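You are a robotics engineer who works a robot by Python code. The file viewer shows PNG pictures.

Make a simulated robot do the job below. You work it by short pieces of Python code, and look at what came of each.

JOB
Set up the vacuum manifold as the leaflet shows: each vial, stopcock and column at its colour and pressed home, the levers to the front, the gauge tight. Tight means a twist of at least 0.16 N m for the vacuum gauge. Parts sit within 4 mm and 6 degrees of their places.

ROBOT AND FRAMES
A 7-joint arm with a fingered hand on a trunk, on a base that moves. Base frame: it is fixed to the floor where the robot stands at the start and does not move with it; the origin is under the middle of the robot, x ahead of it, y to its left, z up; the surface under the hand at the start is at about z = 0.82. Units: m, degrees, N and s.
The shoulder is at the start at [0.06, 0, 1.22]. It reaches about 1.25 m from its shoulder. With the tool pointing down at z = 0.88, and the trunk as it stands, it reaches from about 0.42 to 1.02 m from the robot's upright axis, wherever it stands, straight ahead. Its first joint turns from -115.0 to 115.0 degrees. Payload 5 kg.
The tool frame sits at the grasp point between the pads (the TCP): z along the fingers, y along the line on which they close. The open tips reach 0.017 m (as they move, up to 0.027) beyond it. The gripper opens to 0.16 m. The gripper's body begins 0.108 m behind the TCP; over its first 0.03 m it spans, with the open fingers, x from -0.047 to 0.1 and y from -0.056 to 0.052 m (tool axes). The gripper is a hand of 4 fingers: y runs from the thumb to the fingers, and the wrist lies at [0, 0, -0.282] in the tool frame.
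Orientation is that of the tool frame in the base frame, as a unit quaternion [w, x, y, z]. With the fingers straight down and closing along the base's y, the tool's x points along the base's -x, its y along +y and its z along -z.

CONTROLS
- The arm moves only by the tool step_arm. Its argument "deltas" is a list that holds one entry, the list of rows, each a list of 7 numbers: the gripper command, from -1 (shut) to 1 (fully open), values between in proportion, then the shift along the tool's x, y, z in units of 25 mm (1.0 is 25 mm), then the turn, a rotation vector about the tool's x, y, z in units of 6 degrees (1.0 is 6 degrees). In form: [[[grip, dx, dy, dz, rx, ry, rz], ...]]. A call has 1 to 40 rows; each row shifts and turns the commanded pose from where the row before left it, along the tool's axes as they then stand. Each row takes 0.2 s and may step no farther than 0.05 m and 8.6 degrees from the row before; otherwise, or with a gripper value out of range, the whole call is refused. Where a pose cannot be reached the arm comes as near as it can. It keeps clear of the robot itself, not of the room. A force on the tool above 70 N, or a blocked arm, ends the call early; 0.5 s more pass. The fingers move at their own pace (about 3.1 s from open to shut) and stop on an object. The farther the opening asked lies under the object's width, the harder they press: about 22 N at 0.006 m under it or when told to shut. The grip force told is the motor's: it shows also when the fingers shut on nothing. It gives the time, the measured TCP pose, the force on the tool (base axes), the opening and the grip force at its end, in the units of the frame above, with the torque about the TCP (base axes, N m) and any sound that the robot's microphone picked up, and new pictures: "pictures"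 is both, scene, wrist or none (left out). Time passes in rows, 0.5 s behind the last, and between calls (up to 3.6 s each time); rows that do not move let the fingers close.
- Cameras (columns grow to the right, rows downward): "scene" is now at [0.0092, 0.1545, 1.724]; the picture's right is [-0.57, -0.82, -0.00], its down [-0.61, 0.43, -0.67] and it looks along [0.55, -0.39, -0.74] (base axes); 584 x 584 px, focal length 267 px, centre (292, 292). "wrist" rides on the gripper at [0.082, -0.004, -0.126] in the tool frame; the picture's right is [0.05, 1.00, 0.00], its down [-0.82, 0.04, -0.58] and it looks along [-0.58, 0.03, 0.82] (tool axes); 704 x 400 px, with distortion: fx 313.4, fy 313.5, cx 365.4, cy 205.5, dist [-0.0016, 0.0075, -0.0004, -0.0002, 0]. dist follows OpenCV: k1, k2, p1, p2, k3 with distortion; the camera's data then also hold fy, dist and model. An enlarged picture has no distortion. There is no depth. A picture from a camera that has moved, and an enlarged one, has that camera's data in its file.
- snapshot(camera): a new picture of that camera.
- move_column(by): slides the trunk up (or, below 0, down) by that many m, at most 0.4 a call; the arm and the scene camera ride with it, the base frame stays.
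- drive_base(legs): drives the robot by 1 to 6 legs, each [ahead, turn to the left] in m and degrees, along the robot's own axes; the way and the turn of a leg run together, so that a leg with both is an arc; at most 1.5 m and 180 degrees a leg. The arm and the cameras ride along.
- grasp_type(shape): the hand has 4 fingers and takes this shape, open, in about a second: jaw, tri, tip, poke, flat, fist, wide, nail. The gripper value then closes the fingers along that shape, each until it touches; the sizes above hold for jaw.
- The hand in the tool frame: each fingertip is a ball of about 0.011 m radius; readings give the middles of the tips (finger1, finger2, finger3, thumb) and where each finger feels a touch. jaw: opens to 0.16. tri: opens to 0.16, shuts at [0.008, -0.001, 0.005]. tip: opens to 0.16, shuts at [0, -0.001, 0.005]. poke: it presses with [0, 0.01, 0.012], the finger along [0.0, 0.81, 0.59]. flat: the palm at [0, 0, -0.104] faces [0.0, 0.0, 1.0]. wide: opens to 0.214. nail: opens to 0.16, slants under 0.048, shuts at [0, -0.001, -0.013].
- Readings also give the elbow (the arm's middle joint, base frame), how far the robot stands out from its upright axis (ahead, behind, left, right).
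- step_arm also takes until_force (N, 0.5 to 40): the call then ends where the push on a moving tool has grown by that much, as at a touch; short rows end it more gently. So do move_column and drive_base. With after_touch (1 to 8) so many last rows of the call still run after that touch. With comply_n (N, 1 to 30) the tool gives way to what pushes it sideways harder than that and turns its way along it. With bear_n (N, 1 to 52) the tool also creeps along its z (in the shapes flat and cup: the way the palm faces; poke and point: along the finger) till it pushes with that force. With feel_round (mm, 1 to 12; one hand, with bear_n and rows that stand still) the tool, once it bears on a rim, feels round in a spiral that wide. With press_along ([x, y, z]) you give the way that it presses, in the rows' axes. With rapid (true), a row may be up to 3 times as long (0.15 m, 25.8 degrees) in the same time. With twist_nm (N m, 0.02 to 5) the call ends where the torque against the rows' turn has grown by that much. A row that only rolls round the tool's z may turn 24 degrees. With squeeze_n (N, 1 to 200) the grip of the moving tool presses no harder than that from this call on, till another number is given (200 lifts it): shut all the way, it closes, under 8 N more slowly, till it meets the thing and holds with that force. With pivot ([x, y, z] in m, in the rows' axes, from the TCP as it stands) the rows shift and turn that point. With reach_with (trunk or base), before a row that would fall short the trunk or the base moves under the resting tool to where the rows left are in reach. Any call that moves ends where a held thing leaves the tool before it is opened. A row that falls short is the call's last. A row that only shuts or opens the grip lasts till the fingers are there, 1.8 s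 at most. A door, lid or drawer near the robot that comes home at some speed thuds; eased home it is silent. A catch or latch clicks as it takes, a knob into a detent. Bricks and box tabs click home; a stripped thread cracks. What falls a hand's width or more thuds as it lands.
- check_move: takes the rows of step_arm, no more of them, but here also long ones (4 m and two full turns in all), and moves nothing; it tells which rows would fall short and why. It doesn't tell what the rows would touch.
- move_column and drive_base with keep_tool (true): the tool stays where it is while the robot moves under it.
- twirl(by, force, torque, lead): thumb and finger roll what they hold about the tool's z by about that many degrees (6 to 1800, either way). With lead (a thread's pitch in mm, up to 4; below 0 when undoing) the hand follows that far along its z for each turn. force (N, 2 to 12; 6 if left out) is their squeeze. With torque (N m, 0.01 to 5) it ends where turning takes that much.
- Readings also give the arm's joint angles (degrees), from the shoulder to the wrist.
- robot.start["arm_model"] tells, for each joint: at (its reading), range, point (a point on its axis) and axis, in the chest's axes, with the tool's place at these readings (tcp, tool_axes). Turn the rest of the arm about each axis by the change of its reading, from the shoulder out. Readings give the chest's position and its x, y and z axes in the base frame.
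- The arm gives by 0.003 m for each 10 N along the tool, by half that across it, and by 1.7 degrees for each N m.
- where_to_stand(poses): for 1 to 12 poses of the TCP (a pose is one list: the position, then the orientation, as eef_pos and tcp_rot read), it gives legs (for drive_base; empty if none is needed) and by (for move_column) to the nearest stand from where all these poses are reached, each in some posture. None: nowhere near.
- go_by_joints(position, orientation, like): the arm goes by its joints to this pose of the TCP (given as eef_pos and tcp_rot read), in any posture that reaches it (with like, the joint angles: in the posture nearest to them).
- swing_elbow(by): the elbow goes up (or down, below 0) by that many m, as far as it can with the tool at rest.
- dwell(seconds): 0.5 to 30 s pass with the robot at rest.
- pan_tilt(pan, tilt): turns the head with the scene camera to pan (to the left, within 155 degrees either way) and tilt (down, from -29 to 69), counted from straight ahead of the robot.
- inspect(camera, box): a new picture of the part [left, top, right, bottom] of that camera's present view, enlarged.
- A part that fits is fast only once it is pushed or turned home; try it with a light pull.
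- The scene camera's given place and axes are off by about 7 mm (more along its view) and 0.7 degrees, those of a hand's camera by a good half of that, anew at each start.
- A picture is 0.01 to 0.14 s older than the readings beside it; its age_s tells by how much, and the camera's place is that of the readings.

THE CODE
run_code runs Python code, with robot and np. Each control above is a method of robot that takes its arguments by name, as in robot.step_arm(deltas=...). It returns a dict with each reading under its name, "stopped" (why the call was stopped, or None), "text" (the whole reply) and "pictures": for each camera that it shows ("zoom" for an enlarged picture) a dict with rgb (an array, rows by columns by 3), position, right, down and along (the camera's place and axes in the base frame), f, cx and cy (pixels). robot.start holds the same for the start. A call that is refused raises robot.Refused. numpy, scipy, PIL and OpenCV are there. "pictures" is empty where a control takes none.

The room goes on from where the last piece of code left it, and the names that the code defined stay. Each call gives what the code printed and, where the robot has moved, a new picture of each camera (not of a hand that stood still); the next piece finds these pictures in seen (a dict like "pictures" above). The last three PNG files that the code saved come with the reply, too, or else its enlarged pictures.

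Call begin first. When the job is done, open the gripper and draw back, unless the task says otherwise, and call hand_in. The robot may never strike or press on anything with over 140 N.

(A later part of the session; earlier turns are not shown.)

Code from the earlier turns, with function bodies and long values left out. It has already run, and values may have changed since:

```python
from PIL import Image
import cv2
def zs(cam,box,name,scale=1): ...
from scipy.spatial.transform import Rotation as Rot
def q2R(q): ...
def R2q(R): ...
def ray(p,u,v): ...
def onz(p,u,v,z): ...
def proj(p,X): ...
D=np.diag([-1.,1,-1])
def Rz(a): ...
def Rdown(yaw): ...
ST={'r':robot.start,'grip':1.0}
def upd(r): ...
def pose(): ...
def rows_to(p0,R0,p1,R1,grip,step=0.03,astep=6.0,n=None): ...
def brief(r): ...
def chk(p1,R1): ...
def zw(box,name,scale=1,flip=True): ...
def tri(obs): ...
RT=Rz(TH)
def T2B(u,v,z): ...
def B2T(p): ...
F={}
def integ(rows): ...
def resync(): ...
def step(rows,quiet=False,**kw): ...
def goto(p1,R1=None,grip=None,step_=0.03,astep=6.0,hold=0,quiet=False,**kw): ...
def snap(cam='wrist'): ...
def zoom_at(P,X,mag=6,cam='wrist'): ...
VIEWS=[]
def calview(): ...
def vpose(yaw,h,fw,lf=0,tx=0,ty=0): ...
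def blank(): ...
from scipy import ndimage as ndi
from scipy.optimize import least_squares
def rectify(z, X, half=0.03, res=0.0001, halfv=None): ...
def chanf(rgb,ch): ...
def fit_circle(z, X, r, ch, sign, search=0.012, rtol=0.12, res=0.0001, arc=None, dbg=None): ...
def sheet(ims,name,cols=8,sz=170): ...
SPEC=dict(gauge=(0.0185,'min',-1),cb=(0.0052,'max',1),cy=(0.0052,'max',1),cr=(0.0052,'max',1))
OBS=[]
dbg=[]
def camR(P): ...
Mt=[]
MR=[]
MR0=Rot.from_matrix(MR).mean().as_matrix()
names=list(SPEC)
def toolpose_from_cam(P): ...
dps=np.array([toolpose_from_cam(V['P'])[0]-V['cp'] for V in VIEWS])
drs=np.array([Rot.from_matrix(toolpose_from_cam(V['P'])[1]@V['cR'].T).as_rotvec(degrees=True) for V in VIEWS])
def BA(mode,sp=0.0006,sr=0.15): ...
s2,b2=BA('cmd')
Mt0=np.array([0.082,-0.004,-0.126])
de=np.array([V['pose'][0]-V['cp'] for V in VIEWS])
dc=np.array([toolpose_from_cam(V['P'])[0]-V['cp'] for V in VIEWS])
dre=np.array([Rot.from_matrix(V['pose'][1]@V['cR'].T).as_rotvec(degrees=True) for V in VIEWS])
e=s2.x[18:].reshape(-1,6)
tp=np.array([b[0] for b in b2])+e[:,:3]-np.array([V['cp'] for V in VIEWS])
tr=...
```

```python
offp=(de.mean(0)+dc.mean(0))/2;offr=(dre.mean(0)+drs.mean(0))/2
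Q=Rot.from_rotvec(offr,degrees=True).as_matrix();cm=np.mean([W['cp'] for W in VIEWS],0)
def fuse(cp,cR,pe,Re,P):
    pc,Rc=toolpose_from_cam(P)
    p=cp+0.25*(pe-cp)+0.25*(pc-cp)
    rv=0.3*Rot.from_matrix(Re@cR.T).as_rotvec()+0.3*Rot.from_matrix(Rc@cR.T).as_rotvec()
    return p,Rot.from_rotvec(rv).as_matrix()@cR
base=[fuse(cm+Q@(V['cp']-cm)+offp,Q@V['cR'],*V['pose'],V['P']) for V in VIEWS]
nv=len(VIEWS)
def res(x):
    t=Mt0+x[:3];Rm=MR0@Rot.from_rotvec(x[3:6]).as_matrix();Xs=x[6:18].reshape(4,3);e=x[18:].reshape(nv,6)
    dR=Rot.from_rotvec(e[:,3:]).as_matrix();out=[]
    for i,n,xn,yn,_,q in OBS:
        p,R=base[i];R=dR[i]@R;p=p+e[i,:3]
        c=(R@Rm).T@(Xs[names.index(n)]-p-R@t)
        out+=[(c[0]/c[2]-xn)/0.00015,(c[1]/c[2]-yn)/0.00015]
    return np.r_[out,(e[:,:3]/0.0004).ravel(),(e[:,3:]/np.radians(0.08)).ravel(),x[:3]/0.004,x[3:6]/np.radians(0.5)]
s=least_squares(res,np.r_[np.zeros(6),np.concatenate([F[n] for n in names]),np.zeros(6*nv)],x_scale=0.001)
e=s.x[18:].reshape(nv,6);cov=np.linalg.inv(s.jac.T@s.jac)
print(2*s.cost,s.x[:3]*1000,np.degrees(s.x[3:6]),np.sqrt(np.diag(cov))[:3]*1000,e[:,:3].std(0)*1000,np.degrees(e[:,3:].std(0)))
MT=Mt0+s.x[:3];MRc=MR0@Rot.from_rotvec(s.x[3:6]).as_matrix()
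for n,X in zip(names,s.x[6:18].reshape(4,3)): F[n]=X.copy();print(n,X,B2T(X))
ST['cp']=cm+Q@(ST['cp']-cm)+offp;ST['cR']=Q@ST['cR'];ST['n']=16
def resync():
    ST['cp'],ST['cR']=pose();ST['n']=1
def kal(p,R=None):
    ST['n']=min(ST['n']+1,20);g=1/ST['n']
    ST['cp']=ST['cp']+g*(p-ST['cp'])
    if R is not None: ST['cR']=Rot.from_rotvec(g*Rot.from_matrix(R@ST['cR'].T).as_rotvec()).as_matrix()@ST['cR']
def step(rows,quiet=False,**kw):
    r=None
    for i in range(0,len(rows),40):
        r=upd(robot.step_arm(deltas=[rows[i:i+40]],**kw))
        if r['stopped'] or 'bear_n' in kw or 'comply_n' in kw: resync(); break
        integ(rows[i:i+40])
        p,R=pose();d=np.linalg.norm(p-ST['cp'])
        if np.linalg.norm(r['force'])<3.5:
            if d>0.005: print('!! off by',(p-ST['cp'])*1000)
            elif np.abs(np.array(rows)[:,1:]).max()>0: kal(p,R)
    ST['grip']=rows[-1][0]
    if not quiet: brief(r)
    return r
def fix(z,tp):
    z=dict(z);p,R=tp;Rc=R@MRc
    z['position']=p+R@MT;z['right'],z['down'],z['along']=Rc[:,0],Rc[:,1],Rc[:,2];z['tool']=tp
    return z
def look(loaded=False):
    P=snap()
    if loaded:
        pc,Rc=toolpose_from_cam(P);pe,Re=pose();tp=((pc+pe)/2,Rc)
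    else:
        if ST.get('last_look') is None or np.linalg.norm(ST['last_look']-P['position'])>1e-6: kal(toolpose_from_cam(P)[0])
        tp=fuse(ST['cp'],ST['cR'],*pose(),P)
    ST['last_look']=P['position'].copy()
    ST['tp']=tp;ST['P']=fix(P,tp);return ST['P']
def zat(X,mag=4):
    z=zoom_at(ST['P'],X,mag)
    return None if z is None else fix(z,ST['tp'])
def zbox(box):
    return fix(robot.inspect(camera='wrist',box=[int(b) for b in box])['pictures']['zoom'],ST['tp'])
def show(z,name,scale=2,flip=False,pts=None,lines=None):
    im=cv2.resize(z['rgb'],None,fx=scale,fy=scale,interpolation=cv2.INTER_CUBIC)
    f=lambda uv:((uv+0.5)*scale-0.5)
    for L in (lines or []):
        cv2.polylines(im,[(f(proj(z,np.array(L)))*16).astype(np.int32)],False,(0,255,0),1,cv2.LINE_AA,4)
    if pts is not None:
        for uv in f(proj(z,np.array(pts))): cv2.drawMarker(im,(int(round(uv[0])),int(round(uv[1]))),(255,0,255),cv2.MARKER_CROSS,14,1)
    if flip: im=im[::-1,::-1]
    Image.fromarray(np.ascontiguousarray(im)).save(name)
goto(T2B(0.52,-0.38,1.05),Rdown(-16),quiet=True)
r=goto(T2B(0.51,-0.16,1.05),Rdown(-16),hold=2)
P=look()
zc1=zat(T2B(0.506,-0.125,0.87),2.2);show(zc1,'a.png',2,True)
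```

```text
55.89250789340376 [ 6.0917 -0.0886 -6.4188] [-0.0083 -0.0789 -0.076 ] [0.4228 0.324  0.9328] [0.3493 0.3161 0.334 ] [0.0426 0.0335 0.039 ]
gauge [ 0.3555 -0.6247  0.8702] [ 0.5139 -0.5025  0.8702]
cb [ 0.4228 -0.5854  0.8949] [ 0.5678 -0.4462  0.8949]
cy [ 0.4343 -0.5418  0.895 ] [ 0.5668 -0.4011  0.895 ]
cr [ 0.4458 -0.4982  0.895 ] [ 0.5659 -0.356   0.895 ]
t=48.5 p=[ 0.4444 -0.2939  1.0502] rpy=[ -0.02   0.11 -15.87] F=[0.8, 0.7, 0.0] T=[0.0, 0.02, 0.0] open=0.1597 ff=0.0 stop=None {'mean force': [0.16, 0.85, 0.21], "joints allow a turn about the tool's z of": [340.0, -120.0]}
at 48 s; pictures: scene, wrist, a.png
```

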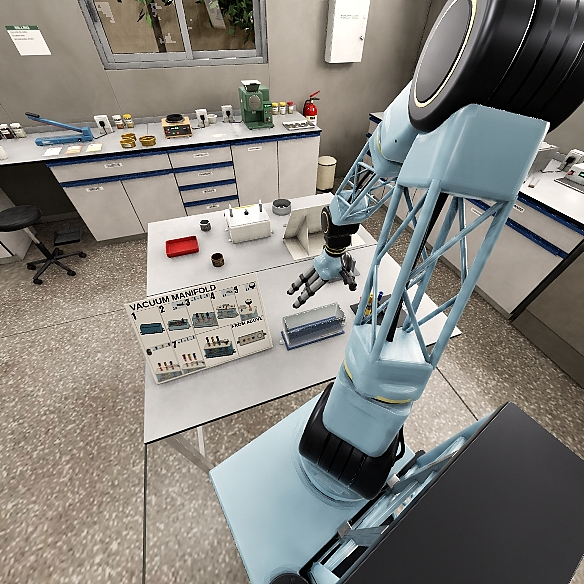

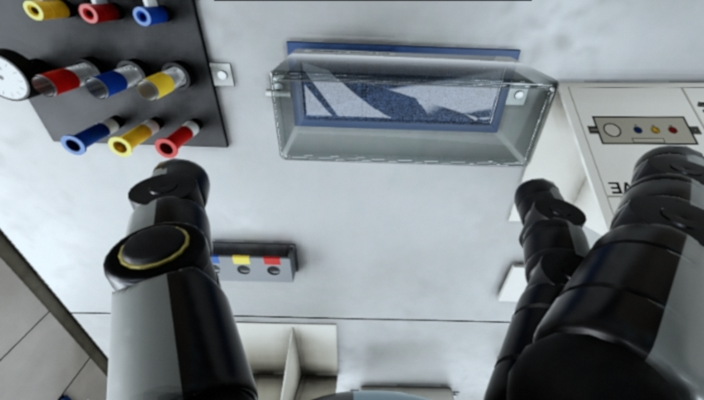

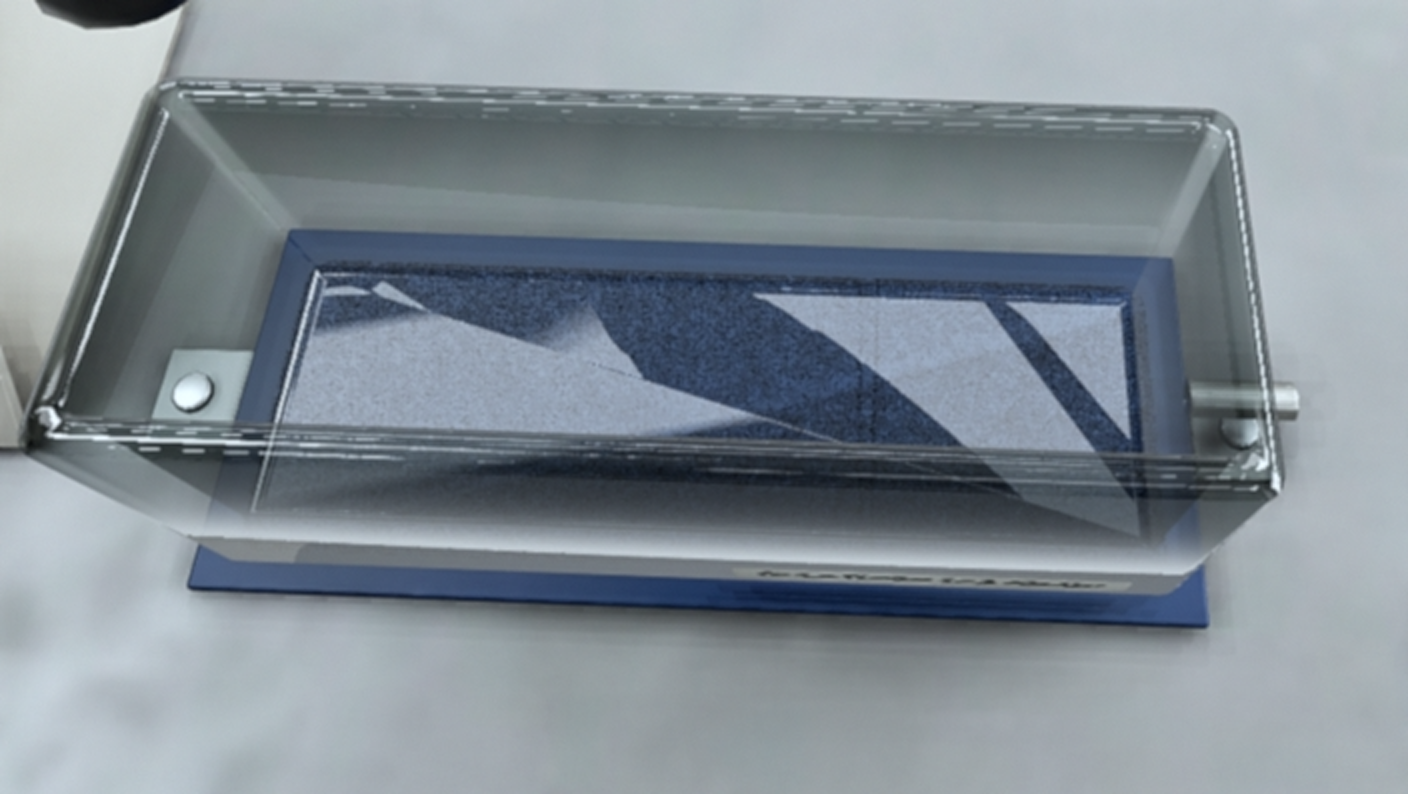

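```python
CH=T2B(0.506,-0.125,0.87)
r=goto(T2B(0.545,-0.16,1.06),Rz(-16)@Rot.from_euler('y',20,degrees=True).as_matrix()@D,hold=3)
look();zc2=zat(CH,2.2);show(zc2,'a.png',2,True)
r=goto(T2B(0.47,-0.17,1.08),Rdown(-16),quiet=True)
r=goto(T2B(0.44,-0.14,1.03),Rdown(-16),hold=3)
look();zc3=zat(CH,2.2);show(zc3,'b.png',2,True)
```

```text
t=49.9 p=[ 0.4785 -0.3038  1.0597] rpy=[ -0.13  20.22 -15.79] F=[0.0, 0.3, -0.1] T=[0.0, 0.04, -0.04] open=0.1597 ff=0.0 stop=None {'mean force': [-0.27, 0.16, 0.74], "joints allow a turn about the tool's z of": [340.0, -130.0]}
t=52.4 p=[ 0.3839 -0.2563  1.0295] rpy=[  0.11   0.02 -15.74] F=[-0.5, 0.6, 0.0] T=[0.0, 0.01, 0.0] open=0.1597 ff=0.1 stop=None {'mean force': [0.28, -0.02, 0.06], "joints allow a turn about the tool's z of": [350.0, -120.0]}
at 52 s; pictures: scene, wrist, a.png, b.png
```

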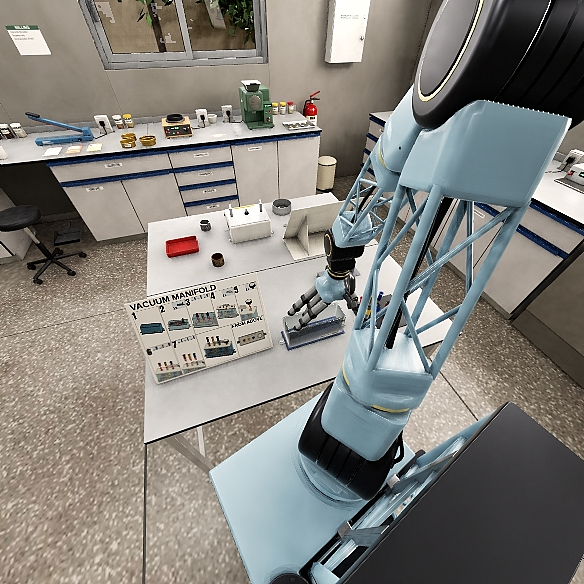

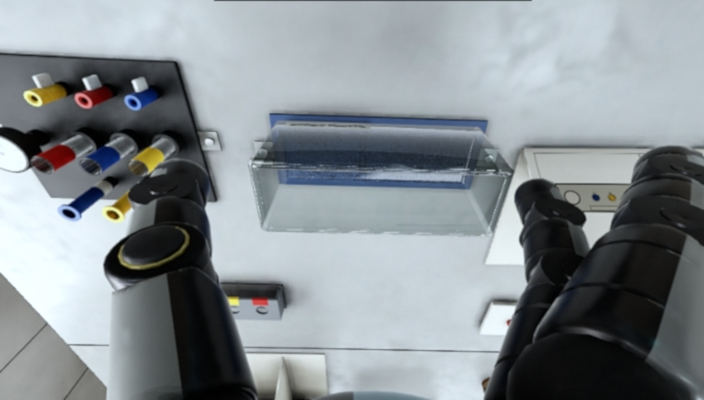

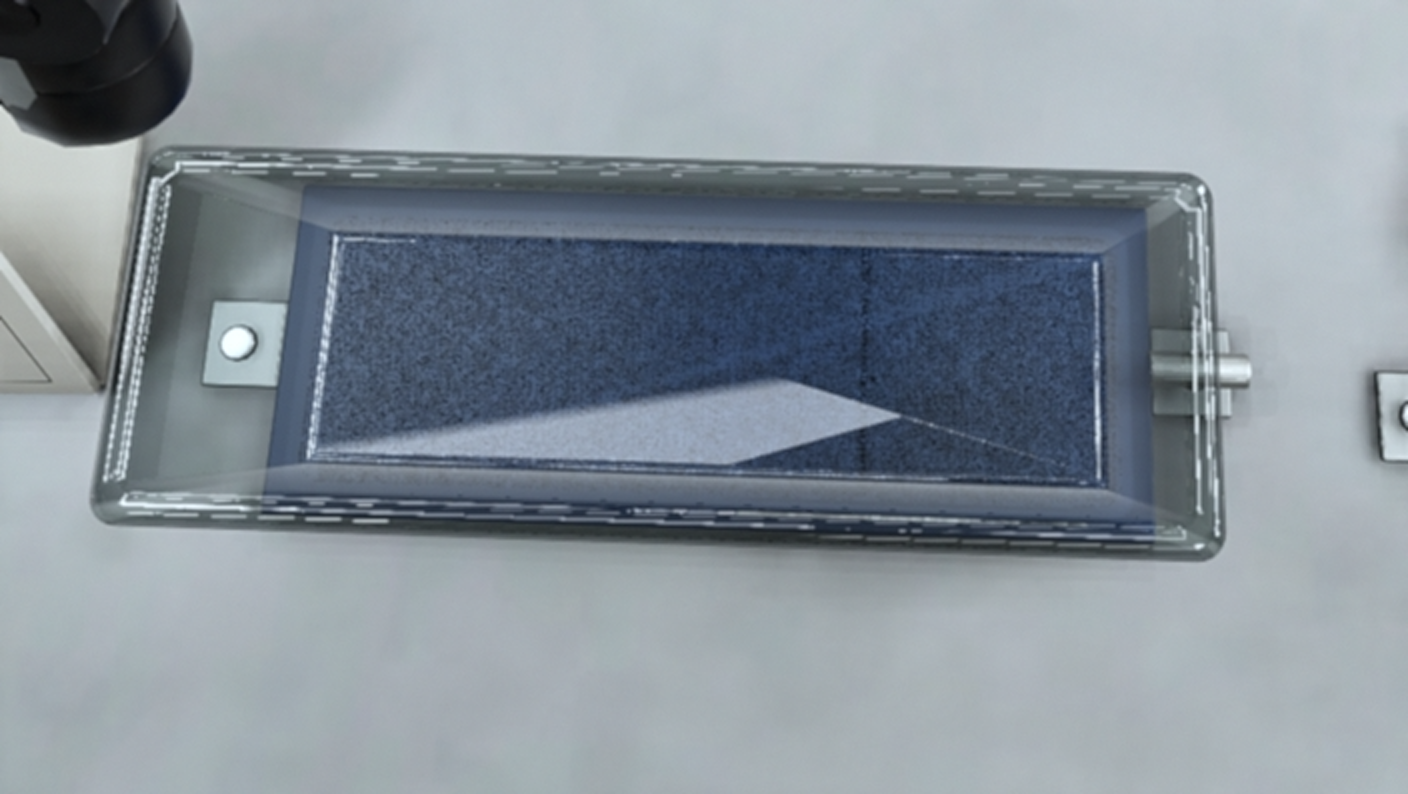

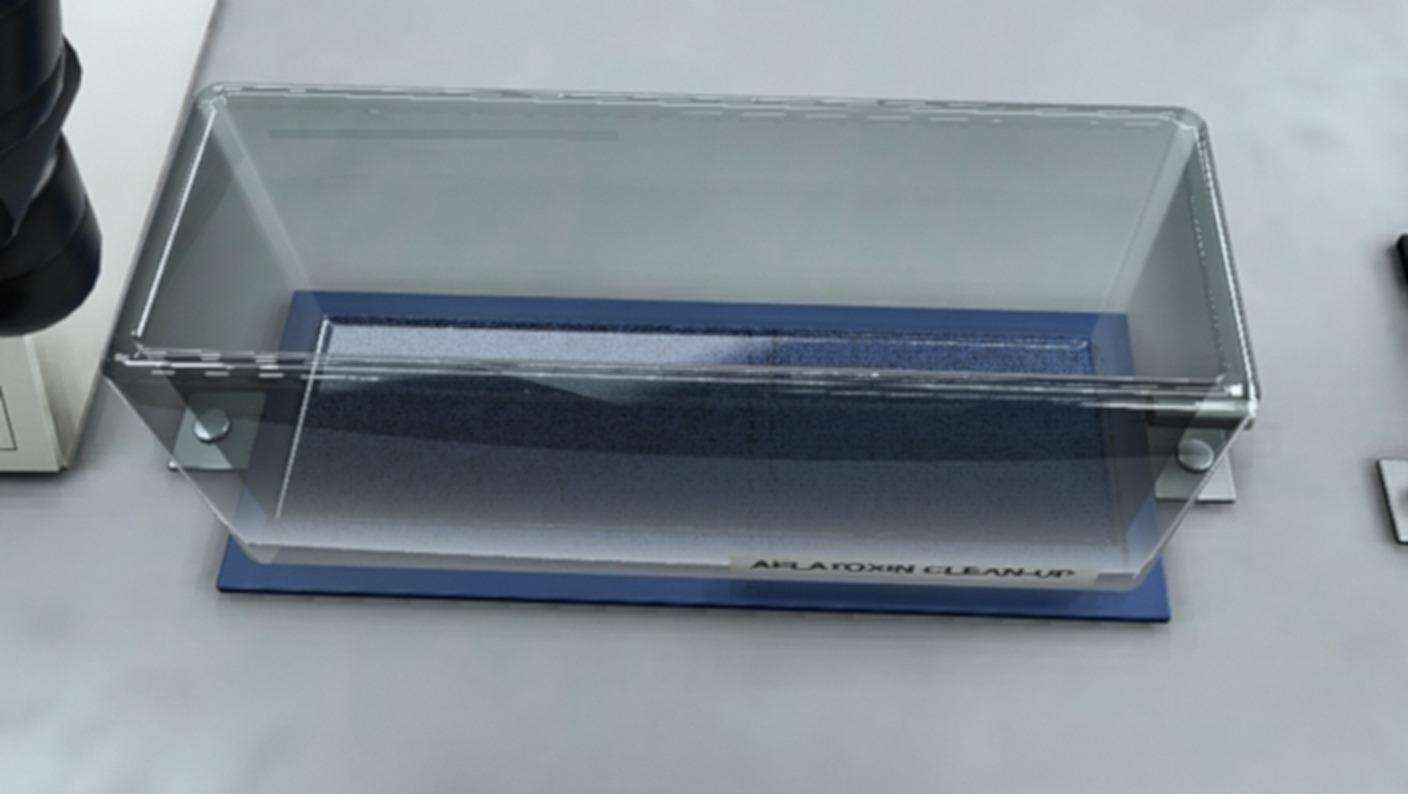

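```python
def fl(z,x,y,scale=2):
    H,W=z['rgb'].shape[:2]
    return (z,(W*scale-1-x+0.5)/scale-0.5,(H*scale-1-y+0.5)/scale-0.5)
def T3(n,*obs):
    X,e=tri([fl(*o) for o in obs]);print(n,(B2T(X)*1000).round(1),e);return X
cBL=T3('BL',(zc1,291,229),(zc2,303,184),(zc3,294,291))
cBR=T3('BR',(zc1,1173,258),(zc2,1146,209),(zc3,1128,314))
cFL=T3('FL',(zc1,188,585),(zc3,218,587))
cFR=T3('FR',(zc1,1208,623),(zc3,1169,618))
T3('bolt',(zc1,194,391),(zc2,238,342),(zc3,212,424))
rBL=T3('rimBL',(zc1,163,76),(zc2,153,145),(zc3,204,82))
rBR=T3('rimBR',(zc1,1232,111),(zc2,1212,173),(zc3,1200,108))
for n,xy in dict(FL=(86,522),FR=(1227,562),BL=(153,145),BR=(1212,173),iBL=(176,170),iFL=(122,497),iFR=(1190,535),iBR=(1185,200)).items(): print(n,(B2T(onz(*fl(zc2,*xy),rBL[2]))*1000).round(1))
for n,xy in dict(fBL=(333,235),fBR=(1104,256),fFL=(306,461),fFR=(1106,487)).items(): print(n,(B2T(onz(*fl(zc2,*xy),0.829))*1000).round(1))
RK=np.array([0.63,-0.555,0.84])
goto(T2B(0.6,-0.3,1.08),Rdown(-16),quiet=True)
rk=B2T(RK);print(rk)
goto(T2B(rk[0]-0.06,rk[1],1.0),Rdown(-16),hold=3)
look();zr1=zat(RK,2.5);show(zr1,'a.png',2,True)
goto(T2B(rk[0]+0.03,rk[1]-0.03,1.02),Rz(-16)@Rot.from_euler('y',20,degrees=True).as_matrix()@D,hold=3)
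look();zr2=zat(RK,2.5);show(zr2,'b.png',2,True)
```

```text
BL [558.4   0.2 822.7] [0.18, 0.24, 0.29]
BR [ 562.9 -242.3  824.1] [0.65, 0.28, 0.7]
FL [468.7  -2.8 824.5] [0.56, 0.56]
FR [ 473.4 -243.1  825.6] [0.39, 0.39]
bolt [513.1  10.6 825.7] [0.27, 0.1, 0.19]
rimBL [552.1  -8.3 923.6] [0.32, 0.42, 0.11]
rimBR [ 557.1 -236.1  922.7] [0.92, 0.49, 0.45]
FL [474.8  -8.4 923.6]
FR [ 479.4 -237.8  923.6]
BL [552.1  -7.8 923.6]
BR [ 557.2 -236.4  923.6]
iBL [546.9 -13.8 923.6]
iFL [479.9 -14.8 923.6]
iFR [ 484.1 -230.6  923.6]
iBR [ 551.1 -230.5  923.6]
fBL [543.7 -12.9 829. ]
fBR [ 548.7 -229.5  829. ]
fFL [482.9 -14.6 829. ]
fFR [ 487.5 -230.1  829. ]
[ 0.7586 -0.3598  0.84  ]
t=56.3 p=[ 0.571  -0.5367  1.0007] rpy=[  0.1    0.13 -15.74] F=[-0.2, 0.2, 0.0] T=[0.01, 0.01, 0.0] open=0.1597 ff=0.1 stop=None {'mean force': [0.34, -0.91, -0.33], "joints allow a turn about the tool's z of": [330.0, -90.0]}
t=57.9 p=[ 0.6514 -0.5922  1.0201] rpy=[  0.4   19.93 -15.68] F=[-0.3, -0.7, 0.3] T=[0.0, -0.03, 0.03] open=0.1597 ff=0.0 stop=None {'mean force': [0.25, 0.0, 0.57], "joints allow a turn about the tool's z of": [300.0, -70.0]}
at 58 s; pictures: scene, wrist, a.png, b.png
```

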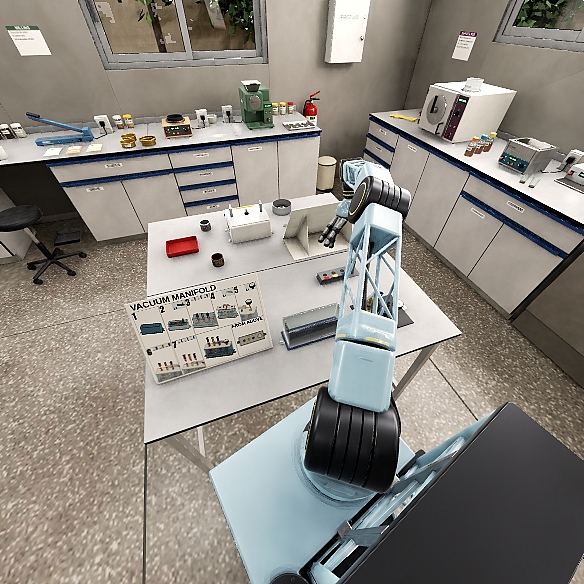

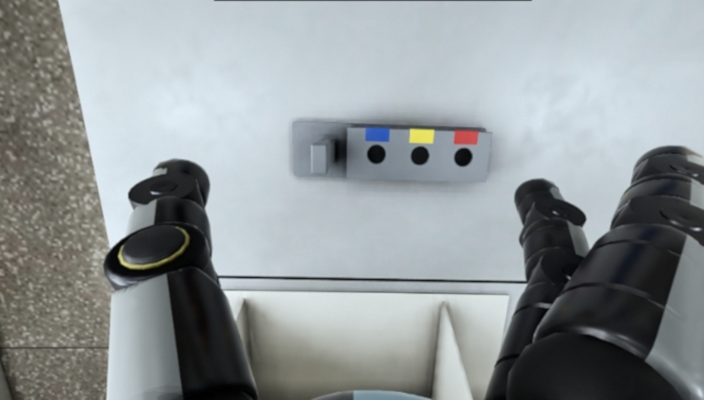

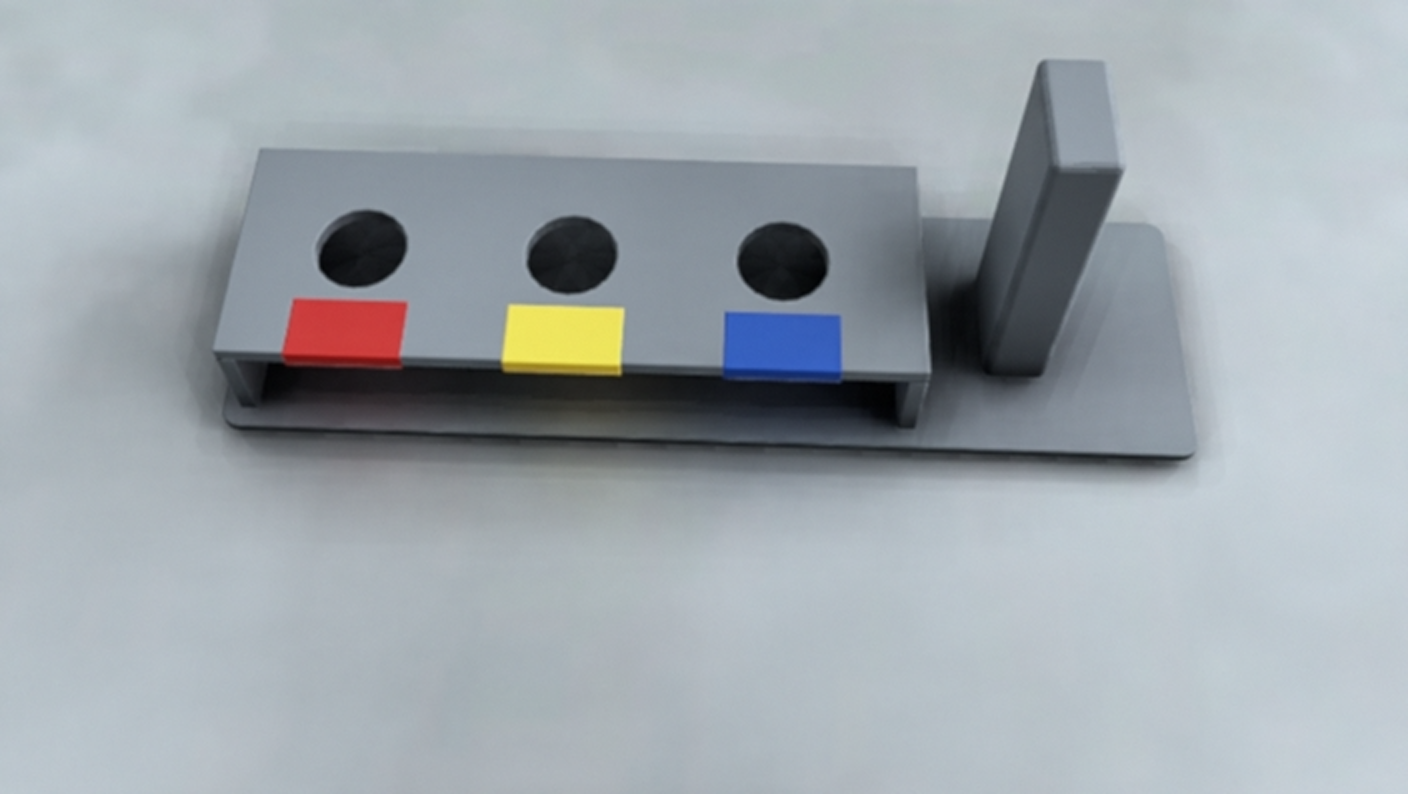

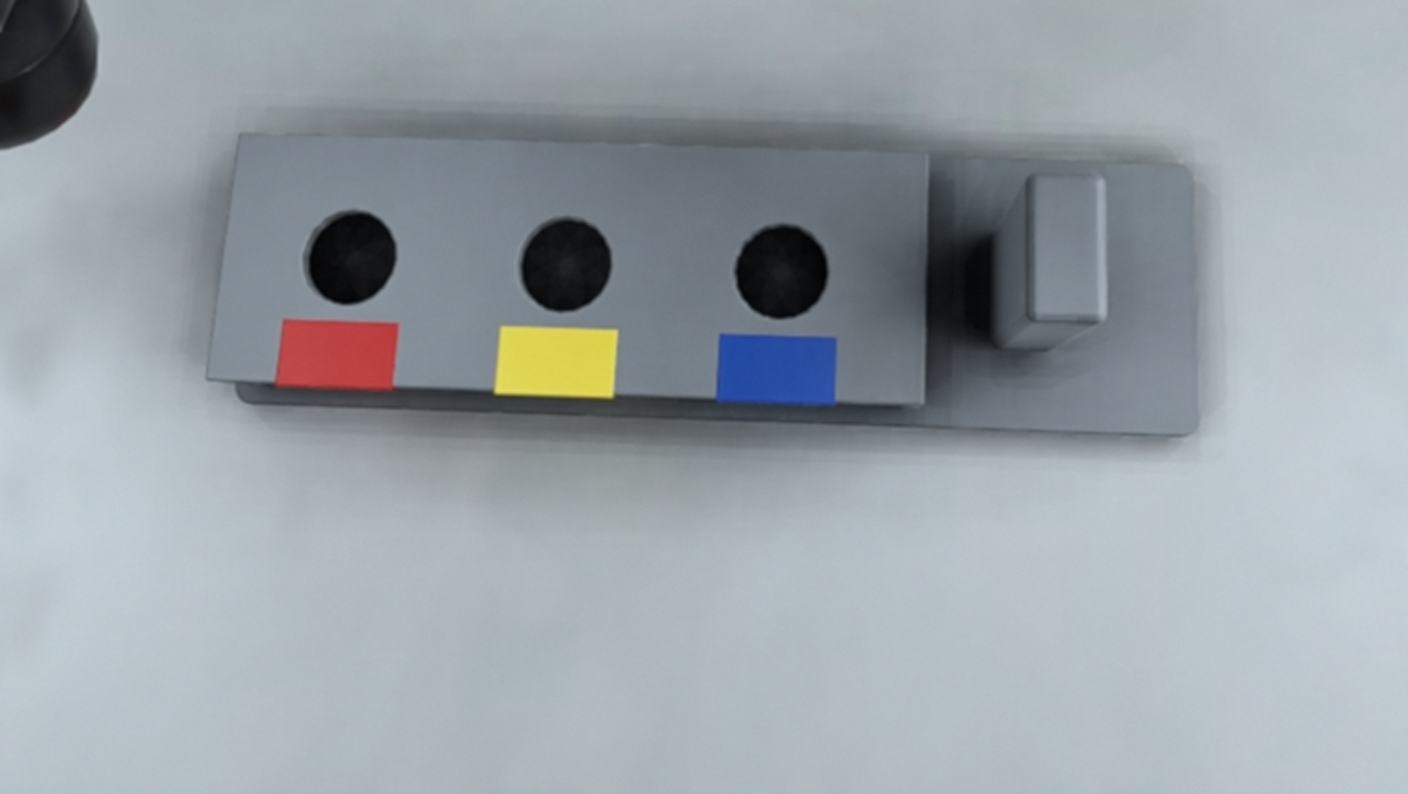

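```python
for n,a,b in [('deckBL',(260,149),(239,132)),('deckBR',(917,167),(929,154)),('deckFL',(215,350),(207,379)),('deckFR',(931,373),(924,404)),
 ('redTL',(293,298),(283,319)),('redTR',(407,302),(399,323)),('blueTL',(725,312),(720,334)),('blueTR',(841,315),(836,338)),
 ('hr',(362,248),(350,257)),('hy',(572,255),(565,264)),('hb',(783,261),(781,271)),
 ('postTop',(1080,113),(1068,247)),('postFL',(1054,168),(1029,321)),('postFR',(1123,170),(1106,323)),('postBL',(1040,59),(1029,173)),('postBR',(1104,61),(1105,175)),
 ('baseFR',(1197,456),(1198,436)),('baseBR',(1161,224),(1192,165)),('baseFL',(221,424),(237,403))]:
    T3(n,(zr1,*a),(zr2,*b))
```

```text
deckBL [ 807.9 -258.   851.6] [0.11, 0.11]
deckBR [ 810.1 -404.3  852.9] [0.33, 0.33]
deckFL [ 756.7 -259.8  852.5] [0.0, 0.0]
deckFR [ 759.3 -405.4  852.9] [0.1, 0.1]
redTL [ 769.4 -273.6  853. ] [0.19, 0.19]
redTR [ 769.8 -297.4  852.8] [0.26, 0.26]
blueTL [ 770.9 -363.4  853.1] [0.18, 0.18]
blueTR [ 771.3 -387.2  853.6] [0.03, 0.03]
hr [ 782.7 -285.6  852.5] [0.13, 0.13]
hy [ 783.5 -330.3  852.3] [0.13, 0.13]
hb [ 784.3 -375.1  852.7] [0.1, 0.1]
postTop [ 785.3 -426.8  906.7] [0.42, 0.42]
postFL [ 772.4 -420.7  907.1] [0.12, 0.12]
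postFR [ 772.8 -433.3  906.8] [0.47, 0.47]
postBL [ 797.7 -420.2  906.7] [0.14, 0.14]
postBR [ 798.2 -432.8  906.2] [0.71, 0.71]
baseFR [ 756.3 -465.1  827. ] [0.21, 0.21]
baseBR [ 815.  -464.4  827.5] [0.12, 0.12]
baseFL [ 752.5 -256.   826.5] [0.37, 0.37]
at 58 s; pictures: none, as the robot has not moved
```

```python
RTold=RT.copy()
old=lambda u,v,z: RTold@np.array([u,v,z])/1000
TH=-14.9;RT=Rz(TH)
CC=old(515.8,-122.4,923.4);RC=old(783.9,-360.3,827);POST=old(785.3,-426.7,906.7)
print(B2T(CC),B2T(RC),B2T(POST))
def g_of(w): return float(np.clip(w/0.16*2-1,-1,1))
goto(T2B(0.62,-0.25,1.15),Rdown(TH),quiet=True)
r=goto(T2B(0.42,-0.05,1.25),Rdown(TH-35),hold=1)
def setgrip(w,n=2,quiet=False,**kw):
    g=g_of(w)
    r=step([[g,0,0,0,0,0,0]]*n,quiet=True,**kw)
    for i in range(4):
        o=r['opening'];r=step([[g,0,0,0,0,0,0]]*2,quiet=True)
        if abs(r['opening']-o)<0.0004: break
    if not quiet: brief(r);print(r['fingertips'])
    return r
setgrip(0.04);r=setgrip(0.018)
def szoom(X,mag,name,scale=2):
    P=snap('scene');z=zoom_at(P,X,mag,'scene');show(z,name,scale);return z
szoom(pose()[0]+[0,0,0.06],3.5,'a.png');
```

```text
[ 0.5134 -0.1323  0.9234] [ 0.7768 -0.3753  0.827 ] [ 0.777  -0.4417  0.9067]
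t=63.0 p=[ 0.3903 -0.1567  1.2504] rpy=[  0.1    0.05 -49.8 ] F=[-0.5, 0.0, 0.7] T=[0.0, -0.08, -0.03] open=0.1597 ff=0.1 stop=None {"joints allow a turn about the tool's z of": [250.0, -100.0]}
t=66.7 p=[ 0.3904 -0.1565  1.2503] rpy=[  0.1    0.05 -49.8 ] F=[0.8, 0.0, -0.8] T=[0.02, 0.0, 0.0] open=0.0405 ff=0.0 stop=None {'mean force': [0.1, -0.14, -0.03], "joints allow a turn about the tool's z of": [250.0, -100.0]}
[[0.0296, 0.1231, -0.0138], [0.0, 0.0302, 0.0053], [-0.0299, 0.1227, -0.0132], [-0.0003, -0.0331, 0.0045]]
t=68.8 p=[ 0.3904 -0.1565  1.2503] rpy=[  0.1    0.05 -49.8 ] F=[-0.7, 0.0, 0.2] T=[-0.02, 0.0, 0.0] open=0.0187 ff=0.0 stop=None {'mean force': [0.35, -0.18, -0.06], "joints allow a turn about the tool's z of": [250.0, -100.0]}
[[0.0296, 0.1245, -0.0151], [0.0004, 0.0188, 0.0063], [-0.0302, 0.1254, -0.0147], [0.0002, -0.0205, 0.0044]]
at 69 s; pictures: scene, wrist, a.png
```

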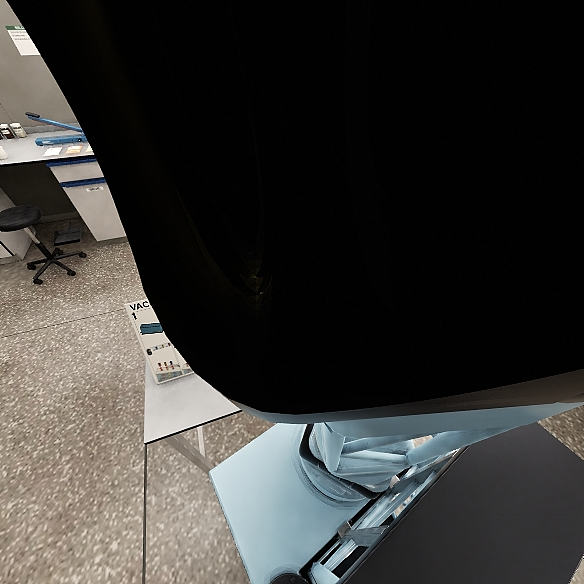

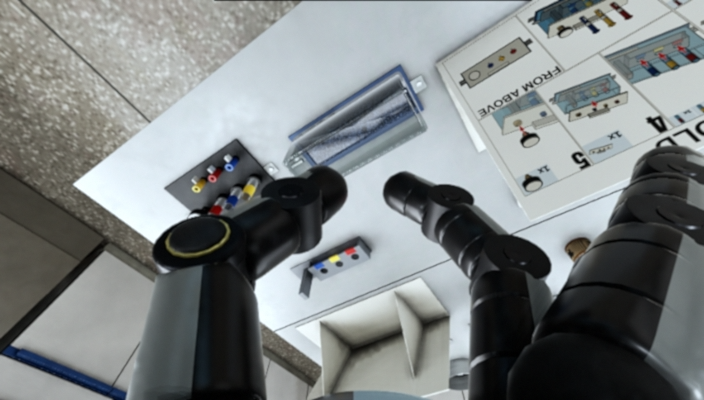

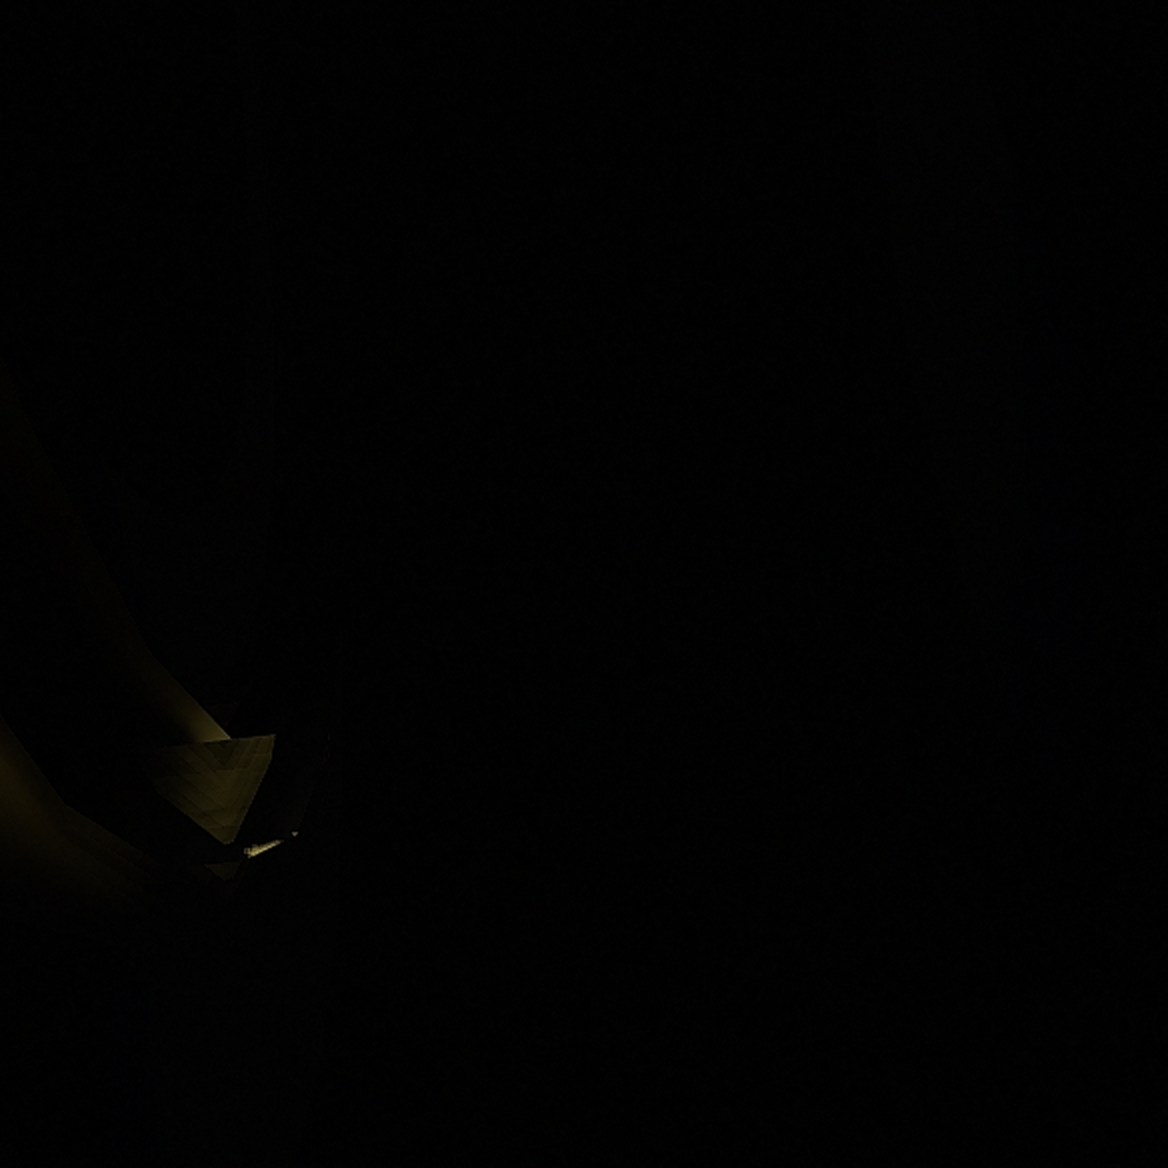

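```python
r=goto([0.70,-0.13,1.27],Rdown(-22),hold=1)
def toolplane(P,name,half=0.14,res=0.0003,x=0.0,zr=(-0.13,0.07)):
    p,R=P['tool'] if 'tool' in P else pose()
    ys=np.arange(-half,half,res);zs_=np.arange(zr[0],zr[1],res)
    Z,Y=np.meshgrid(zs_,ys,indexing='ij')
    X=p+(R@np.stack([0*Y.ravel()+x,Y.ravel(),Z.ravel()])).T
    uv=proj(P,X).astype(np.float32)
    im=cv2.remap(P['rgb'],uv[:,0].reshape(Y.shape),uv[:,1].reshape(Y.shape),cv2.INTER_CUBIC)
    im=(255*(im/255.)**0.7).astype(np.uint8)
    for y in np.arange(-0.12,0.121,0.02):
        j=int((y+half)/res);cv2.line(im,(j,0),(j,im.shape[0]),(0,255,0) if abs(y)>1e-6 else (255,0,0),1);cv2.putText(im,str(int(round(y*1000))),(j+2,12),0,0.4,(255,255,0))
    for z in np.arange(-0.12,zr[1],0.02):
        i=int((z-zr[0])/res);cv2.line(im,(0,i),(im.shape[1],i),(0,255,0) if abs(z)>1e-6 else (255,0,0),1);cv2.putText(im,str(int(round(z*1000))),(2,i-2),0,0.4,(255,255,0))
    Image.fromarray(im).save(name)
P=look();toolplane(P,'b.png')
szoom(pose()[0]+[0,0,0.06],4.5,'a.png',1.5);
```

```text
t=71.7 p=[ 0.6988 -0.1272  1.2715] rpy=[ -0.02   0.11 -21.9 ] F=[-0.4, 0.1, -0.9] T=[0.0, 0.01, -0.03] open=0.0187 ff=0.0 stop=None {"joints allow a turn about the tool's z of": [250.0, -140.0]}
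at 72 s; pictures: scene, wrist, b.png, a.png
```

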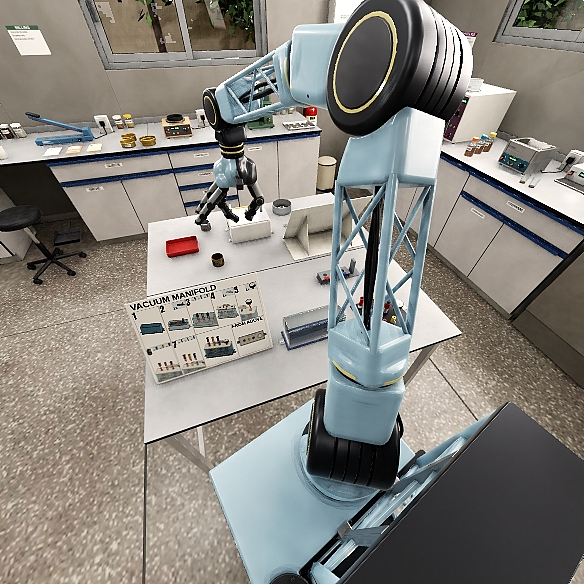

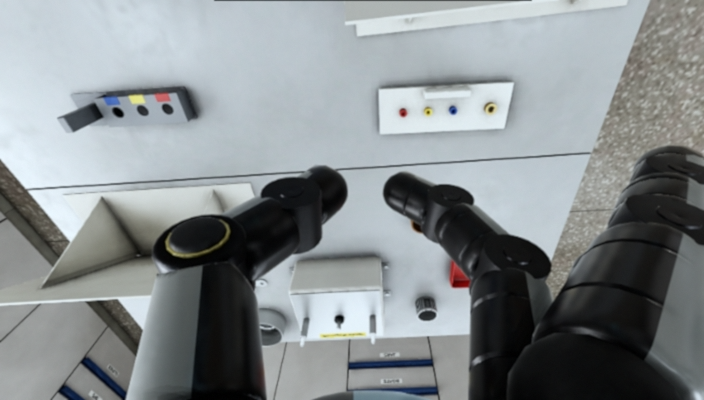

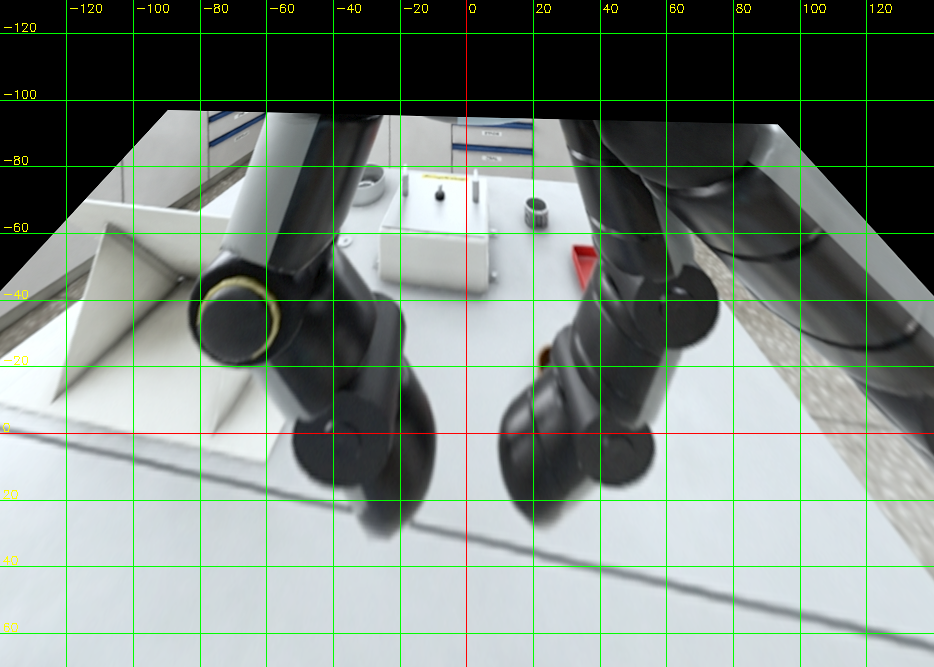

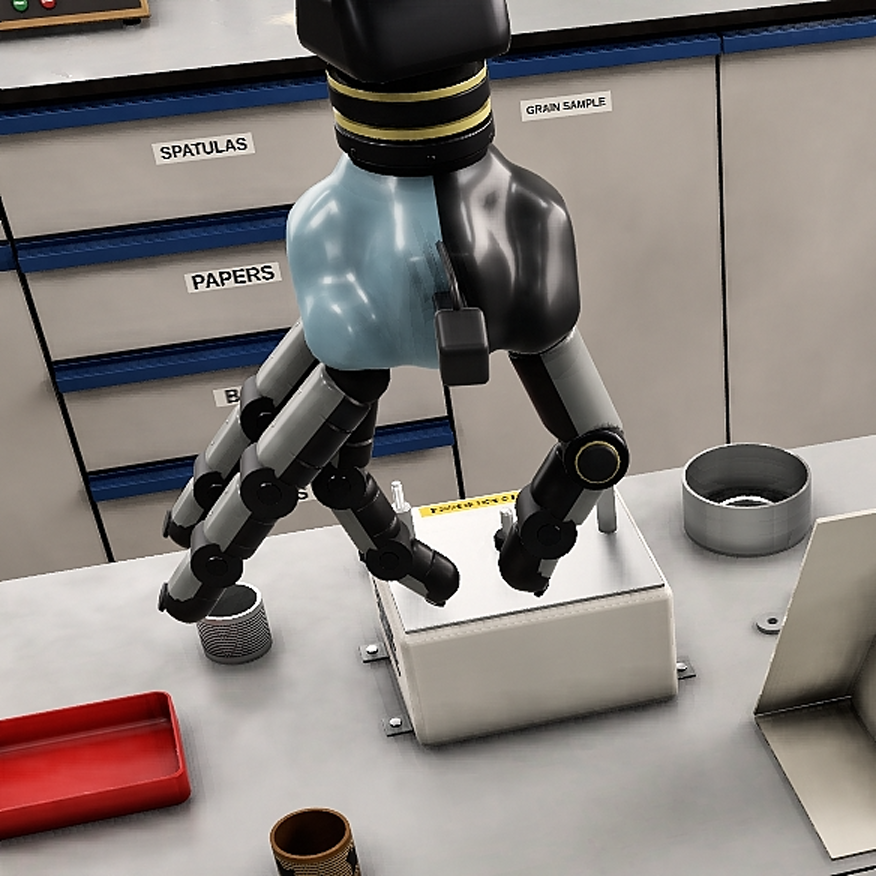

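```python
def Rt(yaw=0,pitch=0,roll=0): return Rz(TH+yaw)@Rot.from_euler('xy',[roll,pitch],degrees=True).as_matrix()@D
for n in ['gauge','cb','cy','cr']: print(n,B2T(F[n]))
goto(T2B(0.52,-0.42,1.15),Rt(),grip=g_of(0.10),quiet=True)
goto(T2B(0.47,-0.415,1.0),Rt(0,10),hold=3)
look();TV1=dict(v=zat(T2B(0.505,-0.41,0.88),3.5),s=zat(T2B(0.452,-0.41,0.86),3.5));show(TV1['v'],'a.png',2,True)
goto(T2B(0.40,-0.415,0.97),Rt(0,-25),hold=3)
look();TV2=dict(v=zat(T2B(0.505,-0.44,0.86),2.2),s=zat(T2B(0.452,-0.41,0.85),3.0));show(TV2['v'],'b.png',2,True);show(TV2['s'],'c.png',2,True)
```

```text
gauge [ 0.5042 -0.5122  0.8702]
cb [ 0.5592 -0.457   0.8949]
cy [ 0.559  -0.4119  0.895 ]
cr [ 0.5589 -0.3668  0.895 ]
t=77.6 p=[ 0.3471 -0.5218  0.9992] rpy=[  0.11   9.85 -14.75] F=[-0.5, 0.7, 0.1] T=[0.02, 0.0, 0.01] open=0.097 ff=0.0 stop=None {'mean force': [0.13, 0.3, -0.24], "joints allow a turn about the tool's z of": [360.0, -80.0]}
t=80.8 p=[ 0.2805 -0.5026  0.9701] rpy=[ -0.   -25.05 -14.83] F=[0.5, 0.9, -0.4] T=[-0.05, -0.02, -0.02] open=0.097 ff=0.0 stop=None {'mean force': [0.55, 0.13, 0.29], "joints allow a turn about the tool's z of": [360.0, 0.0]}
at 81 s; pictures: scene, wrist, a.png, b.png, c.png
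```

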